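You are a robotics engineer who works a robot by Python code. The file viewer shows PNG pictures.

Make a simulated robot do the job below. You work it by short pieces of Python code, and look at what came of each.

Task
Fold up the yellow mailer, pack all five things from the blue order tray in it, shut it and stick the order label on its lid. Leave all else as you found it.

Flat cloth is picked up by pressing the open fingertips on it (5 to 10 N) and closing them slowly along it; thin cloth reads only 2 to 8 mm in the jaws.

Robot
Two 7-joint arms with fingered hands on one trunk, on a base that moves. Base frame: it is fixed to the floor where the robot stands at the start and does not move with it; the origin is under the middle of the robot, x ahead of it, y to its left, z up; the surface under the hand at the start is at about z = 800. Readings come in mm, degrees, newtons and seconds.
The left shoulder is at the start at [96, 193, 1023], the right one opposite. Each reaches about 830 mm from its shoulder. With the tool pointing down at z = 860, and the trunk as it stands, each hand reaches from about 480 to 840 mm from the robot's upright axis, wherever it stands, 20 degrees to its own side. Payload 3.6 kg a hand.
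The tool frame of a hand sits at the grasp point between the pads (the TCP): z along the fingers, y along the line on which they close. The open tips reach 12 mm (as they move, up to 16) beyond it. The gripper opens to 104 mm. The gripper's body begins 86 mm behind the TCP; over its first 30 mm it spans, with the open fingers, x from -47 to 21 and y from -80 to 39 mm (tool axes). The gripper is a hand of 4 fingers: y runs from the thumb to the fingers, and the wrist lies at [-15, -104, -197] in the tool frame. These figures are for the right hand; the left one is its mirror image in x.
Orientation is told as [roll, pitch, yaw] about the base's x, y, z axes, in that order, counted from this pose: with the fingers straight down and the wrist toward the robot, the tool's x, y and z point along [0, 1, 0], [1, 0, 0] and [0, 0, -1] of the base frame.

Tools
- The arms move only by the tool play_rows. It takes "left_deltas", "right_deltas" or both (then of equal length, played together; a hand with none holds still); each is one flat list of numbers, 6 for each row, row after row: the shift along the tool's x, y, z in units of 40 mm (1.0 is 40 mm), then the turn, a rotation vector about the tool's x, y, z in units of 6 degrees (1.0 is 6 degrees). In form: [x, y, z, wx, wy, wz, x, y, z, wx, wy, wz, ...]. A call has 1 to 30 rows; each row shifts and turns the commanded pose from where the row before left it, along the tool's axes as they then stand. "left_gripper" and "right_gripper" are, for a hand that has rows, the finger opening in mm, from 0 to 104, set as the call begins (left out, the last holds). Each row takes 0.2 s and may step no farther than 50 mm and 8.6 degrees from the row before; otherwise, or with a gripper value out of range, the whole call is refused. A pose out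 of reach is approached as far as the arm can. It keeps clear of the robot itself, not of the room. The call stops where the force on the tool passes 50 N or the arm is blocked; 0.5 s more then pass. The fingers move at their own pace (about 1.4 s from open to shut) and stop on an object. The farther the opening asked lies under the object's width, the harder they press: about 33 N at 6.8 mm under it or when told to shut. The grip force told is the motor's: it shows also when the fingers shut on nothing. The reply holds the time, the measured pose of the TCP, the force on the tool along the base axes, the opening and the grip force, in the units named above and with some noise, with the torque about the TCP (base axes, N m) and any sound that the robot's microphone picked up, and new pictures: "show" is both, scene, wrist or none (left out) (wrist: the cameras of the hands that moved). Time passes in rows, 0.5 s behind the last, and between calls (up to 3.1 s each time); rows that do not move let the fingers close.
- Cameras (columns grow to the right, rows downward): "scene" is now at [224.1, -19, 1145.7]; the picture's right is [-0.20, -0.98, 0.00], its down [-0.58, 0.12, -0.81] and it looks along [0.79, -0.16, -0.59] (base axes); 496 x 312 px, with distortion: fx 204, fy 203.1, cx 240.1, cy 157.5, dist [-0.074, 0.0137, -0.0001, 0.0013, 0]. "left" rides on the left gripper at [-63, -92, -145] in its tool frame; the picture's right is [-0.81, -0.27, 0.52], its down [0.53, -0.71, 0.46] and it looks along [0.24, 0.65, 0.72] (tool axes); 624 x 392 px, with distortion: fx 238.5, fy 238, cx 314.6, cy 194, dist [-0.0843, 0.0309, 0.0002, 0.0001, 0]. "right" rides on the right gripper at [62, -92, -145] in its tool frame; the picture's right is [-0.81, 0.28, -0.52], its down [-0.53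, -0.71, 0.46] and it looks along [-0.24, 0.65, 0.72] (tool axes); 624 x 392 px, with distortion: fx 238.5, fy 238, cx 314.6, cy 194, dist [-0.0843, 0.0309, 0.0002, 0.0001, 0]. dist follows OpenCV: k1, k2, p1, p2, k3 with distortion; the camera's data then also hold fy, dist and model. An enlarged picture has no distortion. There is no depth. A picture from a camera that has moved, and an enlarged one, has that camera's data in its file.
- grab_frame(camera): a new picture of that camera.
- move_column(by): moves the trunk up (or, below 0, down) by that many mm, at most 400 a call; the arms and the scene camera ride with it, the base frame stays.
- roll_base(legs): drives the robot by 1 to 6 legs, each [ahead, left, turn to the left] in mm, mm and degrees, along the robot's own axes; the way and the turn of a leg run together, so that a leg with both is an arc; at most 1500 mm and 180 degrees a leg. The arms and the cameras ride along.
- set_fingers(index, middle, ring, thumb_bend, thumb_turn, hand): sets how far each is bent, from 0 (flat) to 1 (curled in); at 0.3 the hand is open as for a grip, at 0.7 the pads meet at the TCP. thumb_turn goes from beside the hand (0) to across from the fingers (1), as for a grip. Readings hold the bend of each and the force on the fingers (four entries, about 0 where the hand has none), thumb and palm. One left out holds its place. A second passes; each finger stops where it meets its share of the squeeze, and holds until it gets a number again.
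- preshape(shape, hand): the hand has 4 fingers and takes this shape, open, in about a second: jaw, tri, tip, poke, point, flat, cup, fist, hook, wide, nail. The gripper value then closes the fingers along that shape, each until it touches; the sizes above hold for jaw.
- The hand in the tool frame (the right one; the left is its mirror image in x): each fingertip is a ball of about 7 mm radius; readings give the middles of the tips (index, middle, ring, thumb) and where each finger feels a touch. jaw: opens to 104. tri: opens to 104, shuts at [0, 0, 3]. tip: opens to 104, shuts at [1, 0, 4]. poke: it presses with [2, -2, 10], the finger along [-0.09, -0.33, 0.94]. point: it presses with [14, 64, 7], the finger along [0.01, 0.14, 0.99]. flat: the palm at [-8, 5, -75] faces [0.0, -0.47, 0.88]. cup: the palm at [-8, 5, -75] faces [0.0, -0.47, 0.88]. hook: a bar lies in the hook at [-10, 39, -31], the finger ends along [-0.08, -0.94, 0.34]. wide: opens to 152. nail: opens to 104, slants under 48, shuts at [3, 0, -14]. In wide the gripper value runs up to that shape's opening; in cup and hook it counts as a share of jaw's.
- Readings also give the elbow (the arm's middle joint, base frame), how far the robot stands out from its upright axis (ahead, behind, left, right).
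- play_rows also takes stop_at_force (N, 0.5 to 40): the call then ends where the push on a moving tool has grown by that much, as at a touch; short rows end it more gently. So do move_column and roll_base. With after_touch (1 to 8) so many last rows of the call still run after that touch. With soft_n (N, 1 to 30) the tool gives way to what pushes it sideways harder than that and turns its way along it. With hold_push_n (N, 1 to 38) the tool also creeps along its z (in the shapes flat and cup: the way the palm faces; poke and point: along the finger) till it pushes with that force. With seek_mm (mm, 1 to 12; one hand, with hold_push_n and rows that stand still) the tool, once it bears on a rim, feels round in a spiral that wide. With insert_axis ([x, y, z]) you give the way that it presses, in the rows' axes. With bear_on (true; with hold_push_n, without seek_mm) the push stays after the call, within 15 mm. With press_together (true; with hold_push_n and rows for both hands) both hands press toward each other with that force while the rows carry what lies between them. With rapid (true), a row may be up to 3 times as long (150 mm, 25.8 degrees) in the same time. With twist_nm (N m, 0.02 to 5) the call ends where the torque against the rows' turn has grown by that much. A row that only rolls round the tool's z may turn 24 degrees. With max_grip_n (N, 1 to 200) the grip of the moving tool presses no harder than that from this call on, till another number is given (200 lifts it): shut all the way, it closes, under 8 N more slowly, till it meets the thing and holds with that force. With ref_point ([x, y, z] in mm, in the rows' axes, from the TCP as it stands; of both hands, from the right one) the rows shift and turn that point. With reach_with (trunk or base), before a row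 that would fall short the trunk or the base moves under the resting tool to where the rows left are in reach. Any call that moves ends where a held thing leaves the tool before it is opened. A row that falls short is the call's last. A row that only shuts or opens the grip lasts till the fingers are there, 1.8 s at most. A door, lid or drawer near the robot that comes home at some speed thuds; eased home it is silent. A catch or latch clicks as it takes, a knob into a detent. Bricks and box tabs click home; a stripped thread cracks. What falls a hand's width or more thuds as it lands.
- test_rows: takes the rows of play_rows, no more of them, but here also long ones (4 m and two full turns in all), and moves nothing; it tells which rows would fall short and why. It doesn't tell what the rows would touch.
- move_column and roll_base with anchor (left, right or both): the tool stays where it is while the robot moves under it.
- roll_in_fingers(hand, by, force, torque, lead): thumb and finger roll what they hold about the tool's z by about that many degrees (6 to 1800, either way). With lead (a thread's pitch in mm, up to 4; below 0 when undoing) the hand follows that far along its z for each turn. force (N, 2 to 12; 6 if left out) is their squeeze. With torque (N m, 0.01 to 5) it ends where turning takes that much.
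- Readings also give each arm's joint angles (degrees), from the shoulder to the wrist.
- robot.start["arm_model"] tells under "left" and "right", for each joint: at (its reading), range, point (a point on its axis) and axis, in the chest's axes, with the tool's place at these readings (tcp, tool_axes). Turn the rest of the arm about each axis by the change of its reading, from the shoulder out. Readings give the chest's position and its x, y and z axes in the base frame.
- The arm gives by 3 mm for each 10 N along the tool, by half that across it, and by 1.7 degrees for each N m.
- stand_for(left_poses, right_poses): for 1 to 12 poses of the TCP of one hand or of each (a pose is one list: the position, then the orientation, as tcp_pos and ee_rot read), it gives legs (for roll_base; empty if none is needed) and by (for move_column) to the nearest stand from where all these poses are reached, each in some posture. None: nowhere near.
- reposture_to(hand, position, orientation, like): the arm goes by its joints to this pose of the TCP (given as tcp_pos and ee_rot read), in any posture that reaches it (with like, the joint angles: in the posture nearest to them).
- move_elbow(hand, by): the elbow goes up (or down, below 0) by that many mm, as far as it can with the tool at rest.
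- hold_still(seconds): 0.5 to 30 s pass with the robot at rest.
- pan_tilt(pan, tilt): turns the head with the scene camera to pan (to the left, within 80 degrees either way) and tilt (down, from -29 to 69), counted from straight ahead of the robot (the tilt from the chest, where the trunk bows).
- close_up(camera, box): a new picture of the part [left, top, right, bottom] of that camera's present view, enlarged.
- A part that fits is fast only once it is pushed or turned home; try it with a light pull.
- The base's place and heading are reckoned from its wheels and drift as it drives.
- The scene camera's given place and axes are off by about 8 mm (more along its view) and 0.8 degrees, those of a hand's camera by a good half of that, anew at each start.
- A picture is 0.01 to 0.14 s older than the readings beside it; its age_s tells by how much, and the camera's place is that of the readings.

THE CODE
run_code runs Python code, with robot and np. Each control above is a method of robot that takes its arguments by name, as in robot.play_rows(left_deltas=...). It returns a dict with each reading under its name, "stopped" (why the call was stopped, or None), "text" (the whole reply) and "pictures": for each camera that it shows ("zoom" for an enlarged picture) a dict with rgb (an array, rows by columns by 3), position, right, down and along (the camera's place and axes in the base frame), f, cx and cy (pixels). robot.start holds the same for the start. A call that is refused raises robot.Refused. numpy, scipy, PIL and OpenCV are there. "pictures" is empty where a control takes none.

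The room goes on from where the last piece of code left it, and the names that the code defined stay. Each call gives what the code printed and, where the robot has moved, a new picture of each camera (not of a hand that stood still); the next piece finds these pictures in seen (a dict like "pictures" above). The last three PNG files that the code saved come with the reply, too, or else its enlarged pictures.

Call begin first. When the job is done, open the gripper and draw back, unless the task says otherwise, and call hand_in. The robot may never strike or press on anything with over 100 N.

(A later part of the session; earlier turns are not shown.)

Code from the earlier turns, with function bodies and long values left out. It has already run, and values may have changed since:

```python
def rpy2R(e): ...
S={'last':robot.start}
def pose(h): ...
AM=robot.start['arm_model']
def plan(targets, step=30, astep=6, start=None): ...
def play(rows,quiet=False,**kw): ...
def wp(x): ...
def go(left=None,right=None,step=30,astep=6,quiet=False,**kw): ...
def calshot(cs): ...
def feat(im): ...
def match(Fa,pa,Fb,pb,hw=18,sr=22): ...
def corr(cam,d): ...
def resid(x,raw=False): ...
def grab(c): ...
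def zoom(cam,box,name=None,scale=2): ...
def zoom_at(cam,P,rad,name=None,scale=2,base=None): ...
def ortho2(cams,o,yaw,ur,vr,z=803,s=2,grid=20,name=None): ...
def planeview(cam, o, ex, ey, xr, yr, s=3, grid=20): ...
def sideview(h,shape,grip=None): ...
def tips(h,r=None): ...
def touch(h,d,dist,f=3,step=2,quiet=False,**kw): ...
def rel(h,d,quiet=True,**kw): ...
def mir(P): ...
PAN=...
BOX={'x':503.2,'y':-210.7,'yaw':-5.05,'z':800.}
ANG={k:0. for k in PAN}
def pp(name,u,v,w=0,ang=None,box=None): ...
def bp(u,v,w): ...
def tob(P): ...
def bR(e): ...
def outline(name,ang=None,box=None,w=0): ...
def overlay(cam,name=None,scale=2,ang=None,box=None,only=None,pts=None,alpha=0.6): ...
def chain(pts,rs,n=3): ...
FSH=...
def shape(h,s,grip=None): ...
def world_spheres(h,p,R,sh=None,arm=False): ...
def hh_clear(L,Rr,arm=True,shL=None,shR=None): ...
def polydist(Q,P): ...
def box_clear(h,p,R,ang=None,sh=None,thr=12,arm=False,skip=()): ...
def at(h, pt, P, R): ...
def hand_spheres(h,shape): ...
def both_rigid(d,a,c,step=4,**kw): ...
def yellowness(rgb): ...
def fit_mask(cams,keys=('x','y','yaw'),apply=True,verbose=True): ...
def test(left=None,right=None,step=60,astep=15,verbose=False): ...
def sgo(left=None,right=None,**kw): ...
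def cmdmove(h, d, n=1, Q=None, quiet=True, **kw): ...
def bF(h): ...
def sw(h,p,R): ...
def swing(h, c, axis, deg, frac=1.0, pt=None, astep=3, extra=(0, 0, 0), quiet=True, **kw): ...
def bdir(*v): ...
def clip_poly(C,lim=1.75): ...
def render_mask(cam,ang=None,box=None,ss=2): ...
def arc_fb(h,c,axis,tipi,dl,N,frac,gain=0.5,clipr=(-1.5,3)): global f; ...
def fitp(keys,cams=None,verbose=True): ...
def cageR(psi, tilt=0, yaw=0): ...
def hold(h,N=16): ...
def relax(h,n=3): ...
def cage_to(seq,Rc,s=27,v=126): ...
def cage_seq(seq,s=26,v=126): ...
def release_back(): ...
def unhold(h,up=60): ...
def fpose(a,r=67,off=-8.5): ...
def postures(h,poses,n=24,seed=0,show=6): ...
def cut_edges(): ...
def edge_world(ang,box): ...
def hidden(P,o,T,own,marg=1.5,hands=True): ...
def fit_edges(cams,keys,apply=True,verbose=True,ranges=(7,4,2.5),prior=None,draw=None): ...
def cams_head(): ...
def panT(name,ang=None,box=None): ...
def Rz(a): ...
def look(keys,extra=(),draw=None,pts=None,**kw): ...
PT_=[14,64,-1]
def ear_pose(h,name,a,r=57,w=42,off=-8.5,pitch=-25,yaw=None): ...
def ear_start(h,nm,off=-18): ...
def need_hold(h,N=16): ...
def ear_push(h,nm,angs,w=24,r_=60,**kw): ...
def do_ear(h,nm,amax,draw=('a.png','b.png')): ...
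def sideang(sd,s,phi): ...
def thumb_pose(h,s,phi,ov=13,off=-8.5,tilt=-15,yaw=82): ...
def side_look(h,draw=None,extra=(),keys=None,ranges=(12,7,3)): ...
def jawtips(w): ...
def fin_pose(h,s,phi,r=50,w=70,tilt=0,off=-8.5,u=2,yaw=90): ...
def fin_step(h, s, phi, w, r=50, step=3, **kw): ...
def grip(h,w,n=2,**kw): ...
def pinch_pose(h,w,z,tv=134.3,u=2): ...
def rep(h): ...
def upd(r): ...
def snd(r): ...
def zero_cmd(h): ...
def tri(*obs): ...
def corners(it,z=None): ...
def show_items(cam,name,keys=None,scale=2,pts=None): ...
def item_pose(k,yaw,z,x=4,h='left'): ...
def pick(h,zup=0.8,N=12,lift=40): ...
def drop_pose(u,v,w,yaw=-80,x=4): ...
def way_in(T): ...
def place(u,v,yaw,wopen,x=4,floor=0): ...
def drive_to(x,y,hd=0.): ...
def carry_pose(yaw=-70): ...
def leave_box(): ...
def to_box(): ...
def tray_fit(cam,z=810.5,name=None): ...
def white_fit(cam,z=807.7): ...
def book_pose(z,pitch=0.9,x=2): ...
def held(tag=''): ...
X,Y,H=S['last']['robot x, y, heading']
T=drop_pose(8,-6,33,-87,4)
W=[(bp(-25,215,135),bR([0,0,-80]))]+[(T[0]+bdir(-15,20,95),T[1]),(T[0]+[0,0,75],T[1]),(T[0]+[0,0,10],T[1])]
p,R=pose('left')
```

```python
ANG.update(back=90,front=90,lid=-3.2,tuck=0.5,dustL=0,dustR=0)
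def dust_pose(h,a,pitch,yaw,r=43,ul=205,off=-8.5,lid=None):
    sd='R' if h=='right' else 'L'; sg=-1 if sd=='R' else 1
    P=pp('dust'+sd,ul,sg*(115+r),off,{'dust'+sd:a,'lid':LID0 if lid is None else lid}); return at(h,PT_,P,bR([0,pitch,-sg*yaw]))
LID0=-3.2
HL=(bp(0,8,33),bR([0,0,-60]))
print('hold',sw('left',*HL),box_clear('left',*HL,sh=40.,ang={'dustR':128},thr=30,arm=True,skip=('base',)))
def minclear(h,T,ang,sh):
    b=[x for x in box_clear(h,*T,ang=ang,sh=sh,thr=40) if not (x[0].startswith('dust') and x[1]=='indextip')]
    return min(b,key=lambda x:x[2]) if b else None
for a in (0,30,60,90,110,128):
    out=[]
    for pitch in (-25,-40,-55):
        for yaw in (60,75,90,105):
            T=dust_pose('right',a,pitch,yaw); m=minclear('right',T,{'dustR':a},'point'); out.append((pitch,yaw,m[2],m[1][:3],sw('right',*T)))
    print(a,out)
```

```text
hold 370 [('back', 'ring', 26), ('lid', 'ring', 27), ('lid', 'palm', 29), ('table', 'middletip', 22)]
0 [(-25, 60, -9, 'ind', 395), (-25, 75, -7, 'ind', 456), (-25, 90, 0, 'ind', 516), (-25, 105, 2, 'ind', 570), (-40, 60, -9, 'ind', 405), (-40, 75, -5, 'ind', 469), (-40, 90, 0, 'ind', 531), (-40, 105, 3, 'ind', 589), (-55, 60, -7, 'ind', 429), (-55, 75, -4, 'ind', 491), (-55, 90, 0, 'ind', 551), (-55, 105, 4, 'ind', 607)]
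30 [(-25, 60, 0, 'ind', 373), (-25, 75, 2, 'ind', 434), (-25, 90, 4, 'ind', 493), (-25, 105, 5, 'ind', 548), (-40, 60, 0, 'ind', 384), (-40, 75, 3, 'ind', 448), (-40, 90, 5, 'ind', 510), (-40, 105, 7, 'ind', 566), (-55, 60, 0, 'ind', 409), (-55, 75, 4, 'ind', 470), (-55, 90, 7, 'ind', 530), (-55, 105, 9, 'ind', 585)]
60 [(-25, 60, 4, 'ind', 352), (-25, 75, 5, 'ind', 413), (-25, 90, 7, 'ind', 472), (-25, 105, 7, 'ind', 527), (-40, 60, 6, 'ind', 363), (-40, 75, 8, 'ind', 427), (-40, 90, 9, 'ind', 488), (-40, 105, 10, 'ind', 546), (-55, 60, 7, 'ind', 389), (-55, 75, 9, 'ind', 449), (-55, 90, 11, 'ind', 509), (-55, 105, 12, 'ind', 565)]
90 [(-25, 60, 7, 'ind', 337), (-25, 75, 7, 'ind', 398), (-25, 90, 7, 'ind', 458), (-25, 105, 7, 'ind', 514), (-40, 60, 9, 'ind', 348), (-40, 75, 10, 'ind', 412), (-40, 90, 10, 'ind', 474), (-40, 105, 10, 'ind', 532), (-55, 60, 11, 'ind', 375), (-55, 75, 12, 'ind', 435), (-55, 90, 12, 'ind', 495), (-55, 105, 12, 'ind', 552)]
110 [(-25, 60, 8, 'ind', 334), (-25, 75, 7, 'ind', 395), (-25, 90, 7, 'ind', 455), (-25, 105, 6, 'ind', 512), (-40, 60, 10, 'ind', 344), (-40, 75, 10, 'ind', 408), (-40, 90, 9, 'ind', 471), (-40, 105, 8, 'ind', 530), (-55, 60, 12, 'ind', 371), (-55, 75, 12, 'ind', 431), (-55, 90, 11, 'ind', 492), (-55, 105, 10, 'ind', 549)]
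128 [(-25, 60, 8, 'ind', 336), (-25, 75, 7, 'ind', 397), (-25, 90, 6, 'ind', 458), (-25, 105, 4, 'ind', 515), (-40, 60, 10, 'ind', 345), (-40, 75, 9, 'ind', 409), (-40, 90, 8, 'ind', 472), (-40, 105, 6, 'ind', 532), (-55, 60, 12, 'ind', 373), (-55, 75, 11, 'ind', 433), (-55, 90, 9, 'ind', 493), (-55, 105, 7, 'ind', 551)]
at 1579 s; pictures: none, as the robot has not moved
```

```python
P=bp(-422,0,0); drive_to(P[0],P[1],BOX['yaw']); upd(robot.pan_tilt(pan=0,tilt=45))
shape('right','point')
def lid_look(keys=('x','y','yaw','lid','dustL','dustR'),extra=('left','right'),draw=None,**kw):
    return look(keys,extra,pts=((bp(30,110,120),220),(bp(30,-110,120),220)),draw=draw,**kw)
lid_look(('x','y','yaw','lid'),ranges=(8,5,3)); LID0=ANG['lid']
def dpath(h,a,**kw): return dust_pose(h,a,-45,np.interp(a,[0,30,60,90,110],[105,98,90,82,76]),**kw)
HL=(bp(0,8,42),bR([0,0,-60])); W=[(HL[0]+bdir(-25,25,110),HL[1]),(HL[0]+[0,0,60],HL[1]),HL]
grip('left',40,n=3)
print([(sw('left',*w),box_clear('left',*w,thr=15,arm=True)) for w in W])
sgo(left=W,step=15,quiet=True); hold('left',14)
T=dpath('right',0,off=-16); WR=[(bp(-60,-330,200),bR([0,-30,70])),(T[0]+bdir(-10,-95,35),bR([0,-45,98])),(T[0]+bdir(5,-45,10),T[1]),T]
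print([(sw('right',*w),box_clear('right',*w,thr=15,arm=True),hh_clear(pose('left'),w)) for w in WR],test(right=WR+[dpath('right',a) for a in (30,60,90,128)]))
print(hh_clear(pose('left'),dpath('right',128)))
```

```text
at [50.9, -179.0, -8.4] None
x 472.5(0.2)  y -234.2(0.3)  yaw -8.0(0.1)  lid -3.9(0.2) | n 123 inl 0.84
[(289, []), (312, []), (314, [])]
NOTE ["stopped in row 9 (left hand): the force on the tool changed by as much as was asked; the commanded pose now lies on the row's line, as far along as the tool got"]
hold [0.2, 1.7, 13.0] [0.1, 8.0, 0.1, 0.1, 5.4, 0.0] [  8.2 -18.9  31.9  23.8 -10.2  31.5 -14.4  32.4  31.6]
right hand would fall short: row 9 (row 9: joint 5, 6 at its end (1 is at the shoulder); short by 30.0 mm and 4.0 degrees; another posture of the arm reaches the last pose; with reach_with the robot looks for a place from which the rows are in reach)
right 
[(392, [], (267.6, 'palm', 'indextip')), (594, [], (230.3, 'middle', 'indextip')), (608, [], (183.9, 'middle', 'indextip')), (589, [('dustR', 'index', 10), ('dustR', 'indextip', 8)], (139.8, 'middle', 'indextip'))] False
(64.9, 'middle', 'indextip')
at 1594 s; pictures: scene, right, left, 1985_zoom.png, 1986_zoom.png
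```

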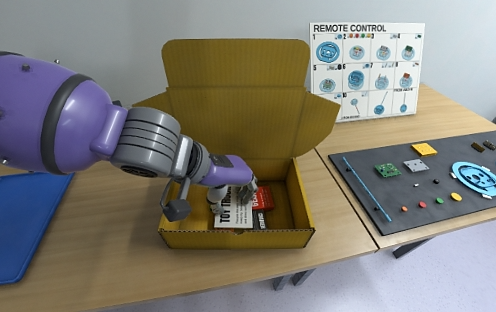

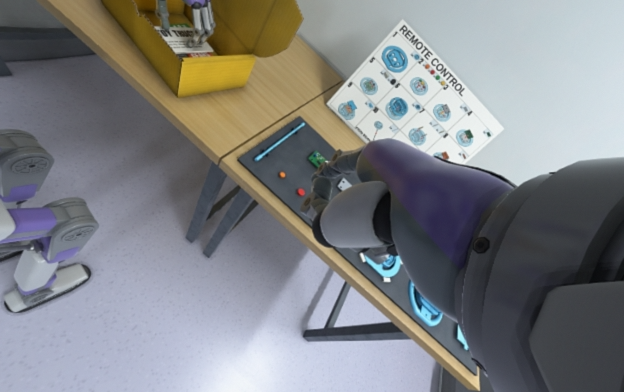

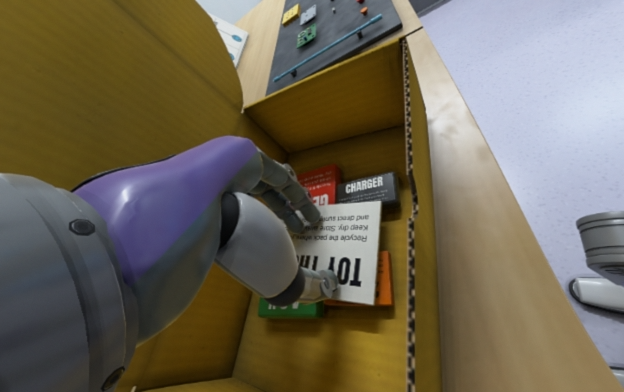

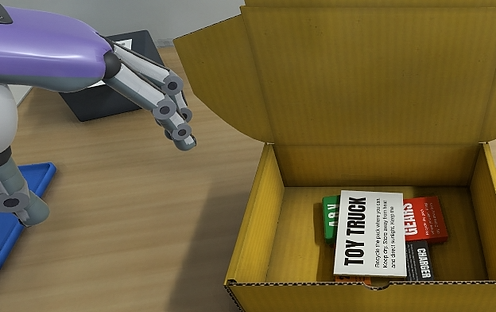

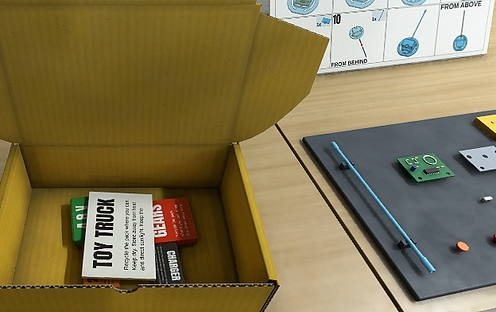

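```python
sgo(right=(bp(-60,-330,200),bR([0,-25,65])),step=25,quiet=True); print(S['last']['right_joint angles'],S['last']['right_elbow'],AM['right']['range'])
def dpath(h,a,y0=92,pt=-35,**kw): return dust_pose(h,a,pt,np.interp(a,[0,30,60,90,110],[y0,y0-3,y0-8,78,74]),**kw)
def dust_in(h,**kw):
    sg=-1 if h=='right' else 1; T=dpath(h,0,off=-17,**kw); return [(T[0]+bdir(-25,sg*75,25),bR([0,kw.get('pt',-35),-sg*82])),(T[0]+bdir(2,sg*40,5),T[1]),T]
for y0,pt in ((92,-35),(92,-25),(88,-35)):
    WR=dust_in('right',y0=y0,pt=pt)
    print(y0,pt,[(sw('right',*w),box_clear('right',*w,thr=12,arm=True)) for w in WR],test(right=WR+[dpath('right',a,y0,pt) for a in (30,60,90,128)]))
```

```text
[120.9, 107.2, -78.3, 114.0, 149.0, -66.7, -66.3] [1.6, -677.1, 1091.9] [[-66.0, 170.0], [-23.0, 147.0], [-147.0, 147.0], [2.0, 144.0], [-164.0, 164.0], [-115.0, 115.0], [-172.0, 172.0]]
92 -35 [(512, []), (550, []), (532, [('dustR', 'index', 9), ('dustR', 'indextip', 9)])] True
92 -25 [(503, []), (537, []), (520, [('dustR', 'index', 9), ('dustR', 'indextip', 9)])] True
88 -35 [(510, []), (535, []), (517, [('dustR', 'index', 8), ('dustR', 'indextip', 8)])] True
at 1596 s; pictures: scene, right
```

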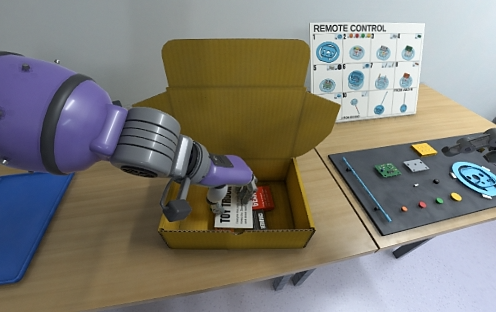

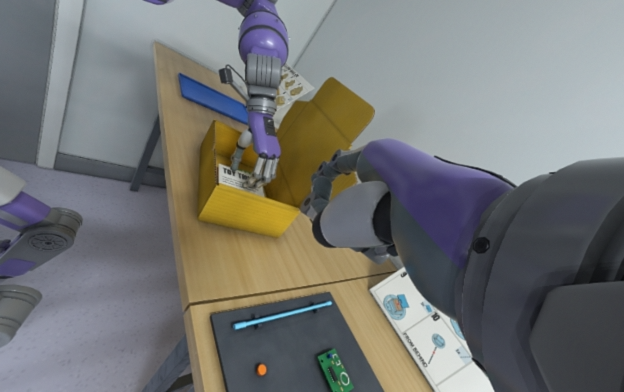

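```python
sgo(right=dust_in('right'),step=15,quiet=True); print(S['last']['right_elbow']); need_hold('left',14)
for seq in ((0,12,25),(38,50,62)):
    sgo(right=[dpath('right',a) for a in seq],step=4,astep=2,quiet=True); print(seq[-1],bF('right'),S['last']['right_finger forces'][0],S['last']['left_mean force'])
    ANG['dustR']=seq[-1]-6; ANG['lid']=3
    lid_look(('x','y','yaw','lid','dustR'),draw=[None,'a.png',None,'b.png'],ranges=(12,6,3))
```

```text
[264.9, -643.5, 1006.1]
25 [ 2.6 -1.3 -1.3] 3.0 [-0.86, 1.29, 14.41]
x 472.3(0.2)  y -234.8(0.3)  yaw -8.0(0.1)  lid 7.4(0.1)  dustR 11.5(0.3) | n 173 inl 0.88
62 [ 2.  -2.9 -0.8] 3.1 [-1.75, 1.59, 13.66]
x 471.6(0.2)  y -235.5(0.3)  yaw -8.1(0.1)  lid 9.6(0.1)  dustR 55.7(0.3) | n 164 inl 0.76
at 1607 s; pictures: scene, right, a.png, b.png
```

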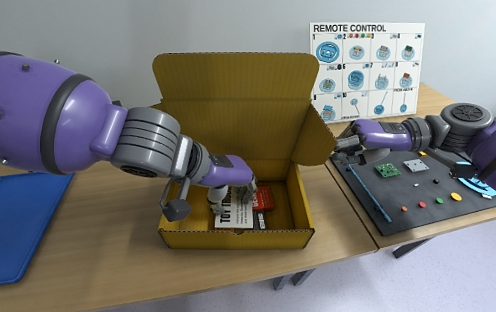

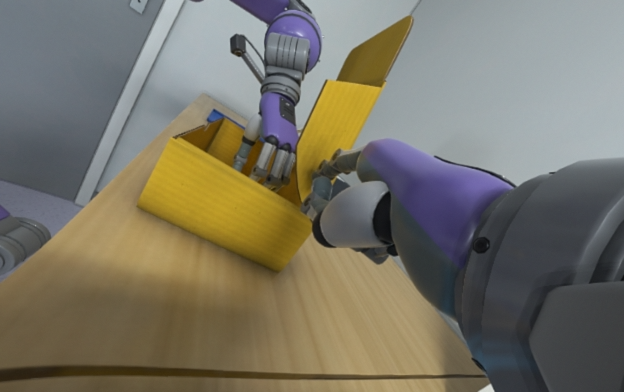

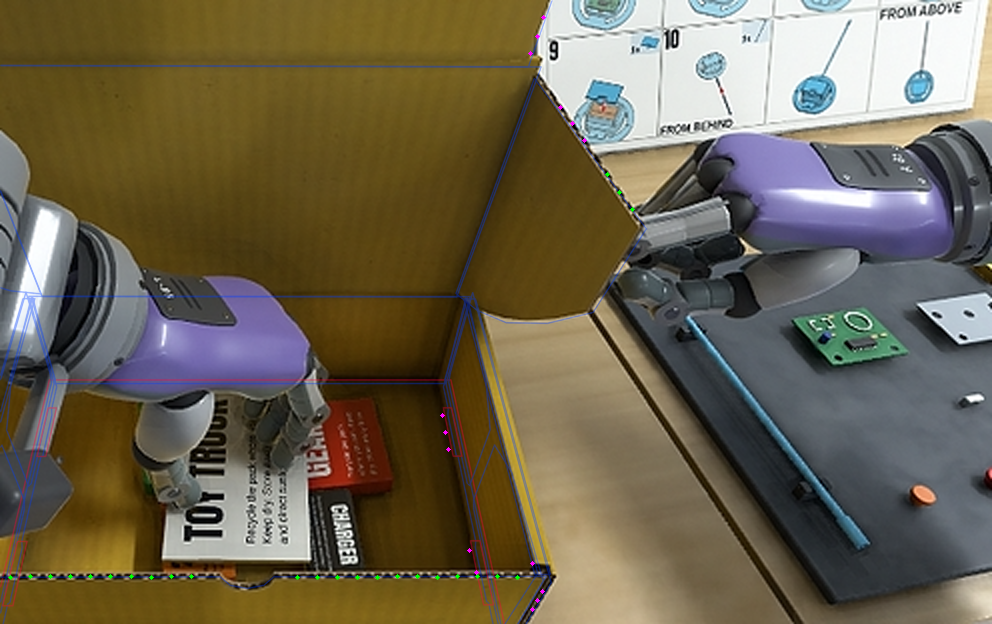

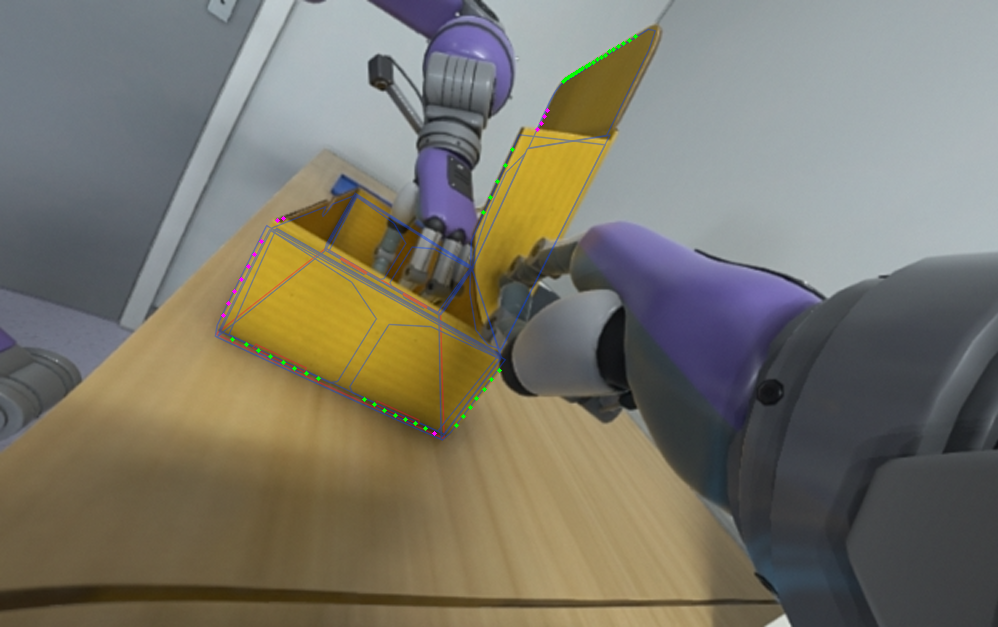

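```python
def dust_push(h,seq,fmax=6.5):
    sd='R' if h=='right' else 'L'
    for a in seq:
        sgo(**{h:dpath(h,a)},step=4,astep=2,quiet=True); f=bF(h); print(a,f,S['last'][h+'_finger forces'][0])
        assert np.linalg.norm(f)<fmax
def dust_look(h,a,lid,draw=True):
    sd='R' if h=='right' else 'L'; ANG['dust'+sd]=a; ANG['lid']=lid
    d=[None,'a.png',None,'b.png'] if h=='right' else ['a.png',None,'b.png',None]
    lid_look(('x','y','yaw','lid','dust'+sd),draw=d if draw else None,ranges=(12,6,3))
dust_push('right',(72,82,92,102,114))
dust_look('right',112,-1,False)
sgo(right=[dpath('right',a) for a in (100,88,76,66)],step=4,astep=2,quiet=True); print(bF('right'))
dust_look('right',84,-1)
```

```text
72 [ 1.5 -2.6  0.1] 3.2
82 [ 1.1 -1.9  0.5] 2.3
92 [ 1.2 -2.3  0.6] 2.3
102 [ 0.3 -3.4  0.3] 3.1
114 [-0.5 -3.   0.8] 2.9
x 472.0(0.2)  y -234.4(0.3)  yaw -8.0(0.1)  lid 3.5(0.2)  dustR 118.6(0.2) | n 195 inl 0.70
[-0.5 -0.1  0.2]
x 471.9(0.2)  y -234.6(0.3)  yaw -8.0(0.1)  lid 1.7(0.2)  dustR 79.4(0.3) | n 168 inl 0.75
at 1619 s; pictures: scene, right, a.png, b.png
```

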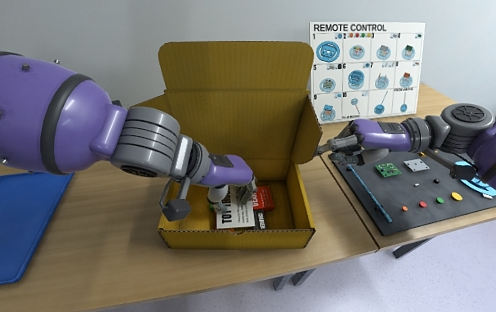

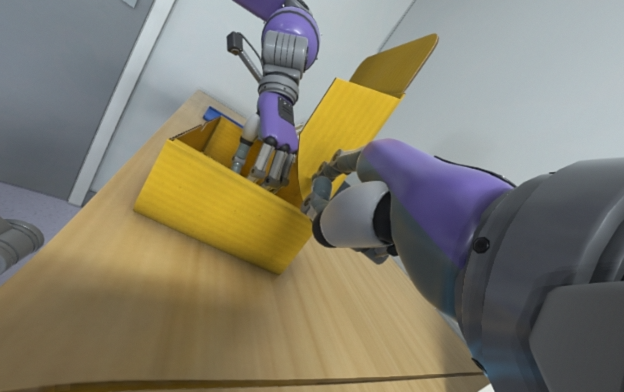

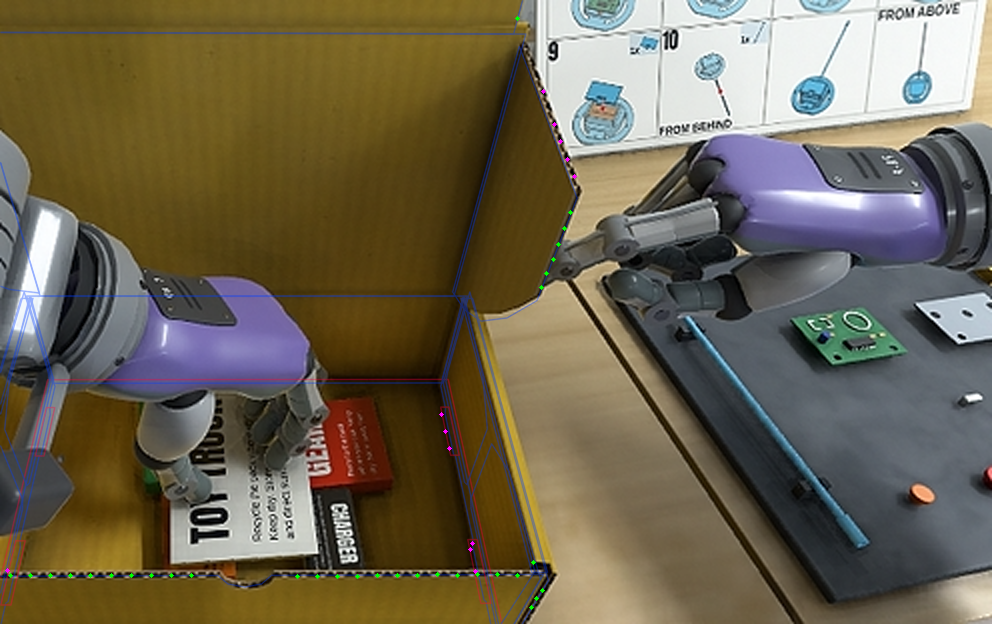

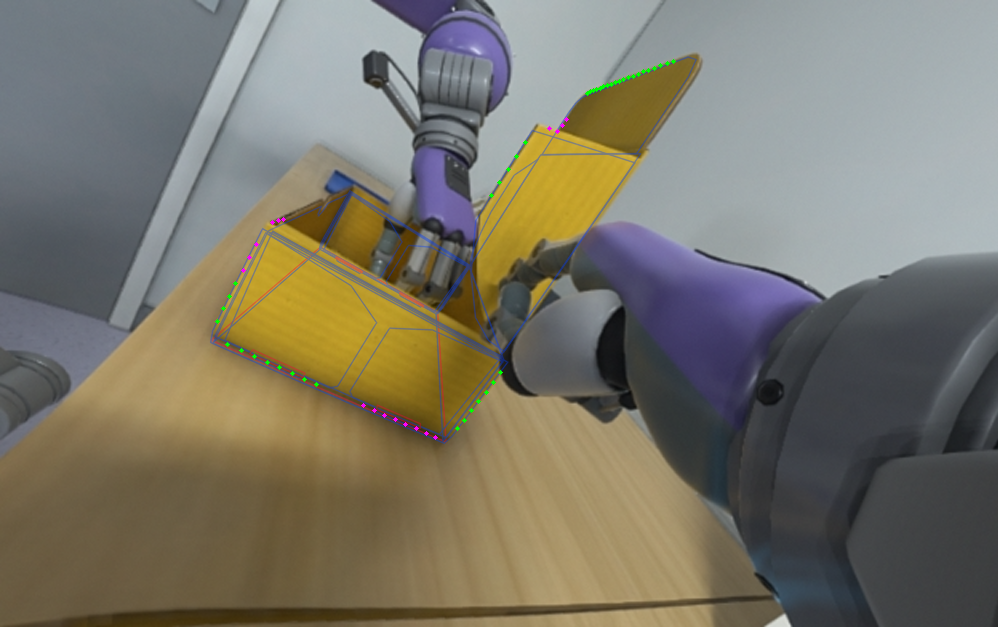

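```python
LID0=-1.5
dust_push('right',(80,95,110,120,127))
dust_look('right',129,1,False)
sgo(right=[dpath('right',a) for a in (112,100,88,74)],step=4,astep=2,quiet=True); print(bF('right'))
dust_look('right',90,0)
```

```text
80 [-0.3 -0.2  0. ] 0.4
95 [ 0.2 -0.8 -0.1] 0.8
110 [-0.  -1.6 -0.2] 1.6
120 [-0.7 -2.2 -0.3] 2.0
127 [-1.1 -2.8  0.5] 2.4
x 471.9(0.2)  y -235.6(0.2)  yaw -8.0(0.1)  lid -0.9(0.2)  dustR 129.4(0.2) | n 191 inl 0.75
[ 0.2  0.  -0.2]
x 472.1(0.2)  y -234.5(0.3)  yaw -8.1(0.1)  lid 0.1(0.2)  dustR 92.6(0.3) | n 156 inl 0.78
at 1630 s; pictures: scene, right, a.png, b.png
```

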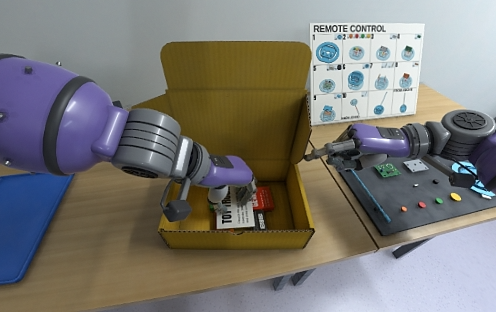

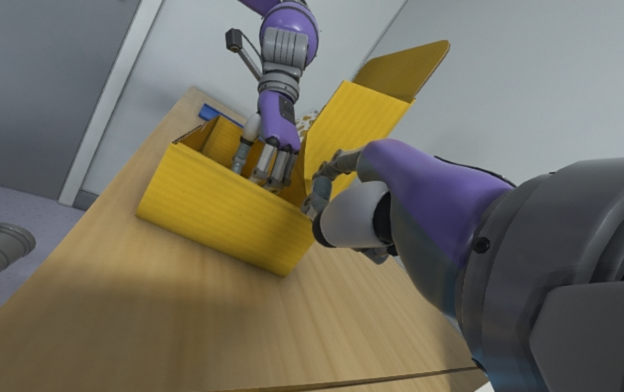

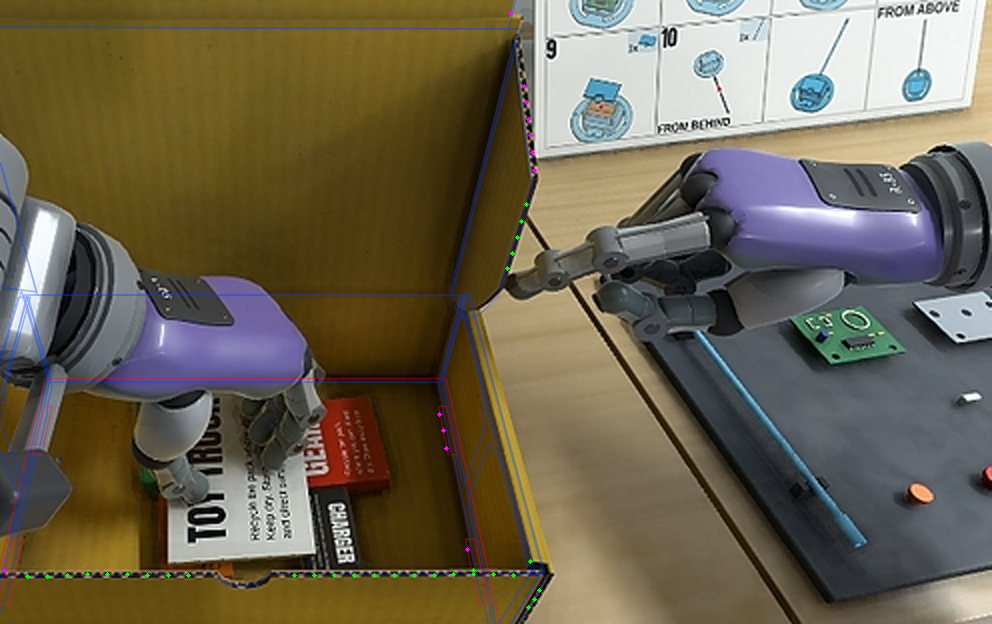

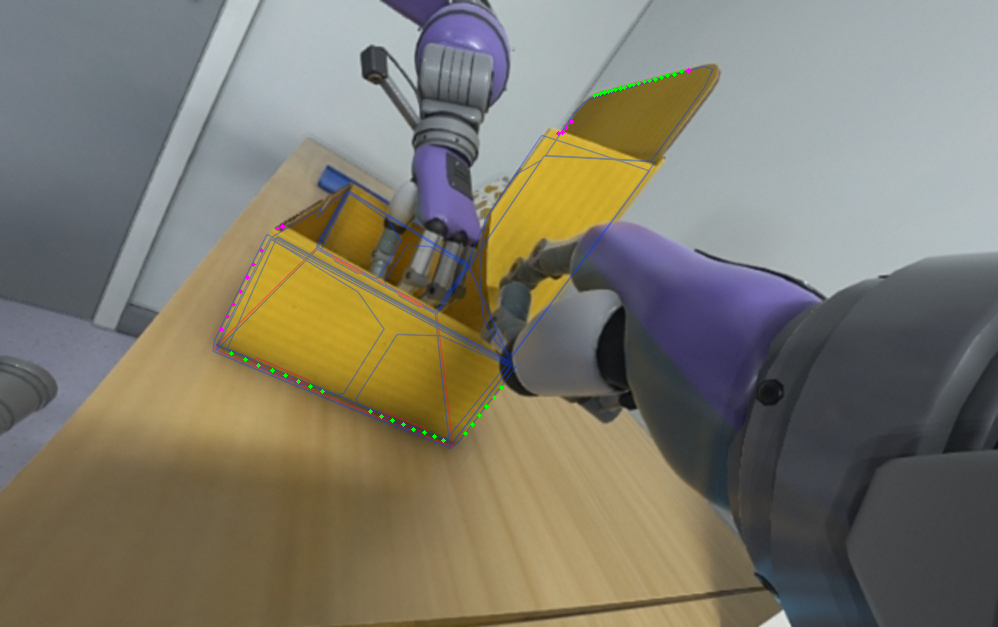

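```python
p,R=pose('right'); sgo(right=[(p+bdir(-10,-60,10),R),(bp(-90,-270,170),bR([0,-5,55]))],step=20,quiet=True)
shape('right','jaw',40)
unhold('left',110); p,R=pose('left'); sgo(left=[(p+bdir(-35,30,30),R),(bp(-60,310,190),bR([0,-25,-65]))],step=20,quiet=True)
shape('left','point')
lid_look(('x','y','yaw','lid','dustR'),draw=['a.png',None]); LID0=ANG['lid']
HR=(bp(0,-8,42),bR([0,0,45])); W=[(HR[0]+bdir(-45,-25,115),HR[1]),(HR[0]+[0,0,60],HR[1]),HR]
print([(sw('right',*w),box_clear('right',*w,thr=20,arm=True)) for w in W],test(right=W))
WL=dust_in('left'); print([(sw('left',*w),box_clear('left',*w,thr=12,arm=True)) for w in WL],test(left=WL+[dpath('left',a) for a in (30,60,90,128)]),hh_clear(dpath('left',128),HR))
print(S['last']['left_joint angles'],S['last']['left_elbow'])
```

```text
NOTE ['stopped in row 5 (left hand): the held thing left the tool; the commanded pose is now the measured one']
x 472.1(0.2)  y -234.5(0.3)  yaw -8.2(0.1)  lid -1.6(0.2)  dustR 91.7(0.3) | n 155 inl 0.90
right hand would fall short: row 2, 3, 4, 5, 6 (row 2: joint 4 at its end (1 is at the shoulder); short by 32.0 mm and 2.0 degrees; another posture of the arm reaches the last pose; with reach_with the robot looks for a place from which the rows are in reach)
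right 
[(253, []), (295, []), (298, [])] False
[(514, []), (550, []), (531, [('dustL', 'index', 9), ('dustL', 'indextip', 9)])] True (63.8, 'indextip', 'index')
[-14.3, 69.7, 67.2, 117.1, 135.3, -73.1, -53.7] [153.0, 307.8, 1018.9]
at 1644 s; pictures: scene, right, left, a.png
```

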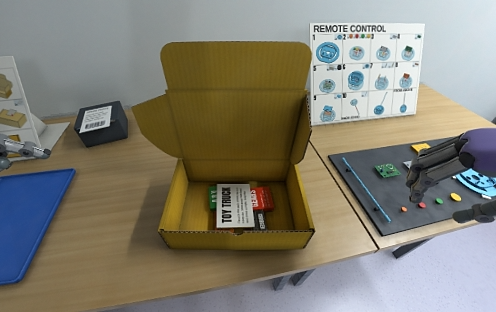

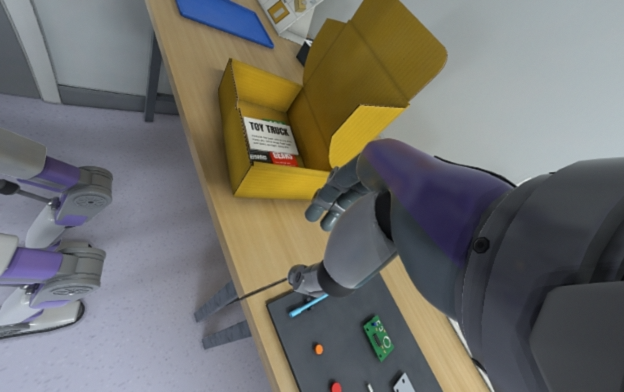

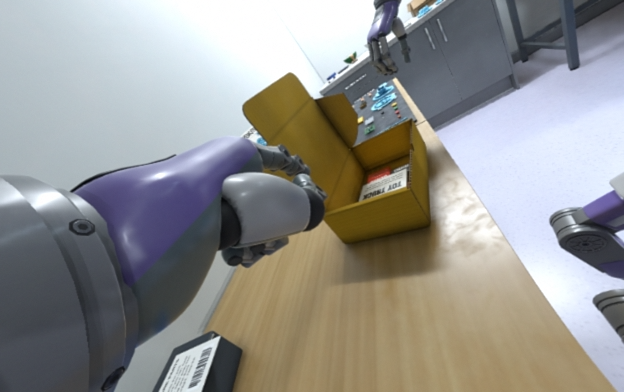

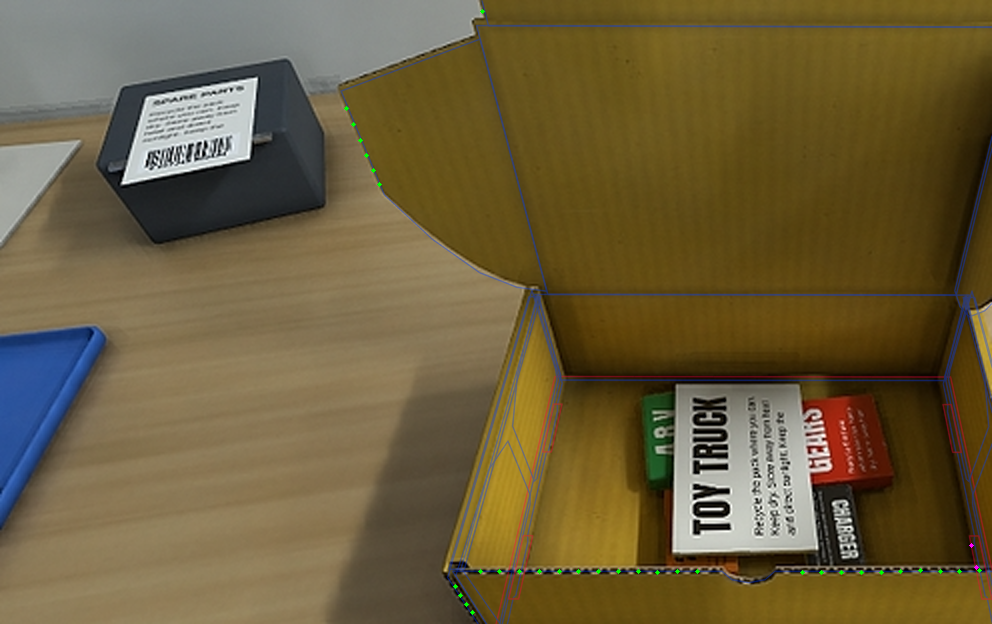

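```python
HR=(bp(2,-6,42),bR([0,0,55])); W=[(bp(-45,-150,150),bR([0,0,66])),(HR[0]+bdir(-15,-5,95),HR[1]),(HR[0]+[0,0,55],HR[1]),HR]
cl=[box_clear('right',*w,thr=15,arm=True) for w in W]; print([sw('right',*w) for w in W],cl); assert not any(cl)
sgo(right=W,step=15,quiet=True); hold('right',14)
sgo(left=dust_in('left'),step=15,quiet=True); print(S['last']['left_elbow']); need_hold('right',14)
dust_push('left',(0,12,25,38,50,62))
dust_look('left',56,9,False)
dust_push('left',(72,82,92,102,112,121))
dust_look('left',122,2,False)
sgo(left=[dpath('left',a) for a in (108,96,84,72)],step=4,astep=2,quiet=True); print(bF('left'))
dust_look('left',86,0)
```

```text
[277, 297, 309, 312] [[('dustR', 'ring', 14)], [], [], []]
Traceback (most recent call last):
  File "code164", line 2, in <module>
    cl=[box_clear('right',*w,thr=15,arm=True) for w in W]; print([sw('right',*w) for w in W],cl); assert not any(cl)
                                                                                                         ^^^^^^^^^^^
AssertionError
at 1644 s; pictures: none, as the robot has not moved
```

```python
W[0]=(bp(-52,-150,150),bR([0,0,70]))
cl=[box_clear('right',*w,thr=10,arm=True) for w in W]; assert not any(cl)
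sgo(right=W,step=15,quiet=True); hold('right',14)
sgo(left=dust_in('left'),step=15,quiet=True); print(S['last']['left_elbow']); need_hold('right',14)
dust_push('left',(0,12,25,38,50,62))
dust_look('left',56,9,False)
dust_push('left',(72,82,92,102,112,121))
dust_look('left',122,2,False)
sgo(left=[dpath('left',a) for a in (108,96,84,72)],step=4,astep=2,quiet=True); print(bF('left'))
dust_look('left',86,0)
```

```text
NOTE ["stopped in row 9 (right hand): the force on the tool changed by as much as was asked; the commanded pose now lies on the row's line, as far along as the tool got"]
hold [-1.2, -1.3, 11.4] [4.0, 6.1, 0.1, 0.1, 2.4, 0.1] [ 12.3  20.5  31.2  26.7  12.1  31.  -14.3 -26.8  31.1]
[390.6, 213.6, 1051.1]
0 [ 0.2  0.  -0.2] 0.3
12 [1.8 0.4 0.2] 1.4
25 [ 2.6 -0.1 -0.9] 2.6
38 [ 2.5  0.5 -0.1] 2.8
50 [ 3.5  2.9 -0. ] 4.1
62 [ 3.7  4.9 -0.7] 5.5
x 468.6(0.2)  y -237.3(0.2)  yaw -6.7(0.1)  lid 15.3(0.1)  dustL 36.7(0.6) | n 145 inl 0.72
72 [ 2.2  3.3 -0.3] 3.3
82 [0.8 2.6 1.1] 2.7
92 [0.3 2.8 1.7] 2.9
102 [0.3 3.1 1.1] 3.2
112 [-0.4  2.6  0.2] 2.7
121 [-0.7  3.   1.1] 2.7
x 468.1(0.2)  y -236.4(0.3)  yaw -6.4(0.1)  lid 1.6(0.2)  dustL 127.3(0.3) | n 163 inl 0.74
[-0.4  0.4  0. ]
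x 468.0(0.2)  y -237.2(0.3)  yaw -6.4(0.1)  lid 0.4(0.2)  dustL 87.9(0.3) | n 158 inl 0.76
at 1684 s; pictures: scene, right, left, a.png, b.png
```

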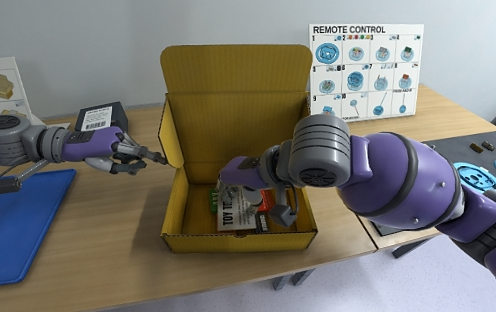

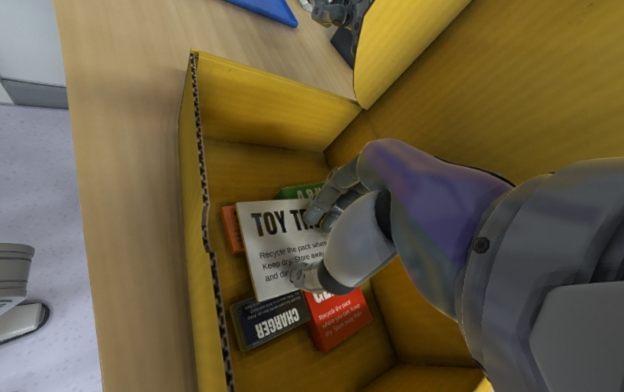

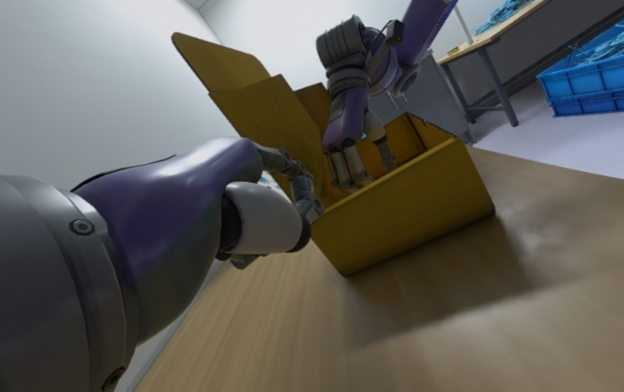

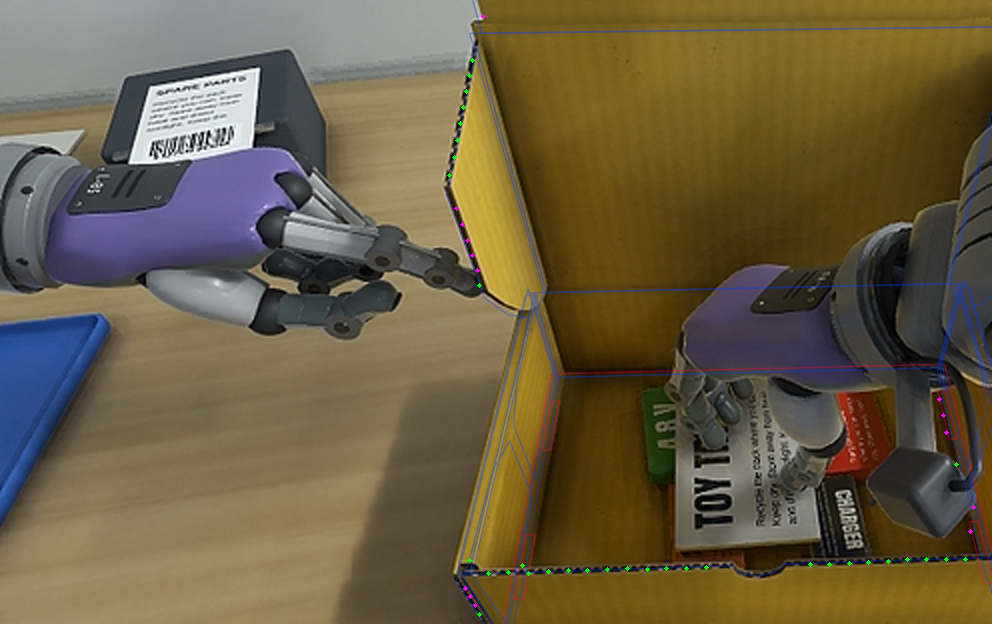

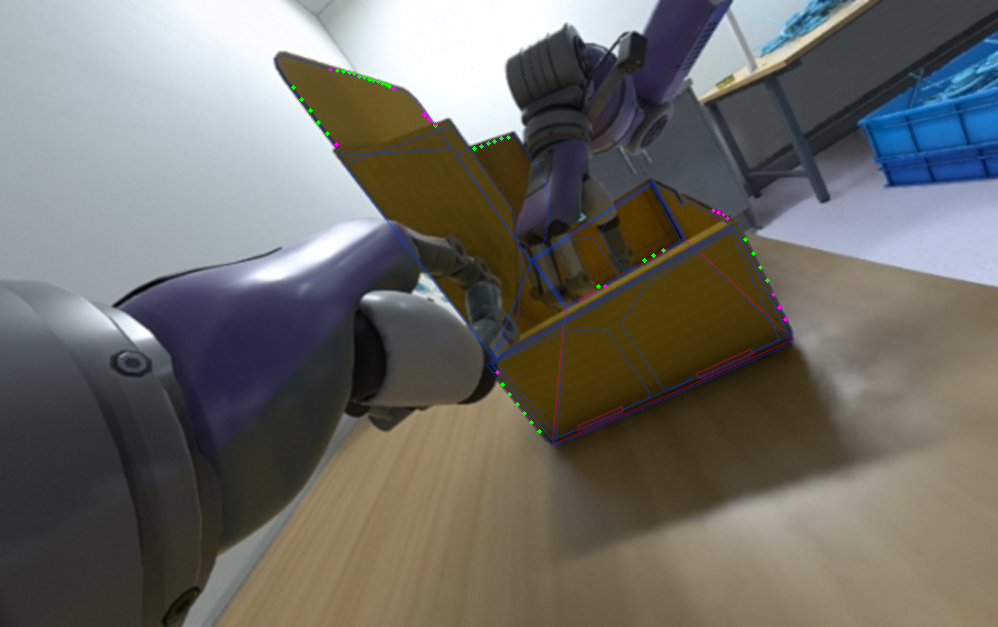

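```python
dust_push('left',(90,105,117,125))
sgo(left=[dpath('left',a) for a in (110,98,86,74)],step=4,astep=2,quiet=True)
p,R=pose('left'); sgo(left=[(p+bdir(-10,60,10),R),(bp(-60,280,170),bR([0,-5,-60]))],step=20,quiet=True)
shape('left','jaw',40)
unhold('right',100); p,R=pose('right'); print(tob(p))
sgo(right=[(p+bdir(-20,-5,15),R),(bp(-60,-150,155),bR([0,0,72])),(bp(-60,-280,170),bR([0,-5,60]))],step=20,quiet=True)
upd(robot.pan_tilt(pan=0,tilt=35))
ANG['dustL']=91
lid_look(('x','y','yaw','lid','tuck','dustL','dustR'),draw=['a.png',None,'b.png','c.png']);
```

```text
90 [-0.3  0.5 -0.2] 0.5
105 [ 0.2  1.2 -1. ] 1.2
117 [-0.6  1.6 -0.4] 1.4
125 [-0.9  2.1  0.8] 2.3
[  5.2  -1.3 132.8]
x 467.8(0.2)  y -236.4(0.3)  yaw -6.5(0.1)  lid -1.1(0.2)  tuck 2.8(1.3)  dustL 94.4(0.3)  dustR 91.5(0.3) | n 149 inl 0.79
at 1706 s; pictures: scene, right, left, a.png, b.png, c.png
```

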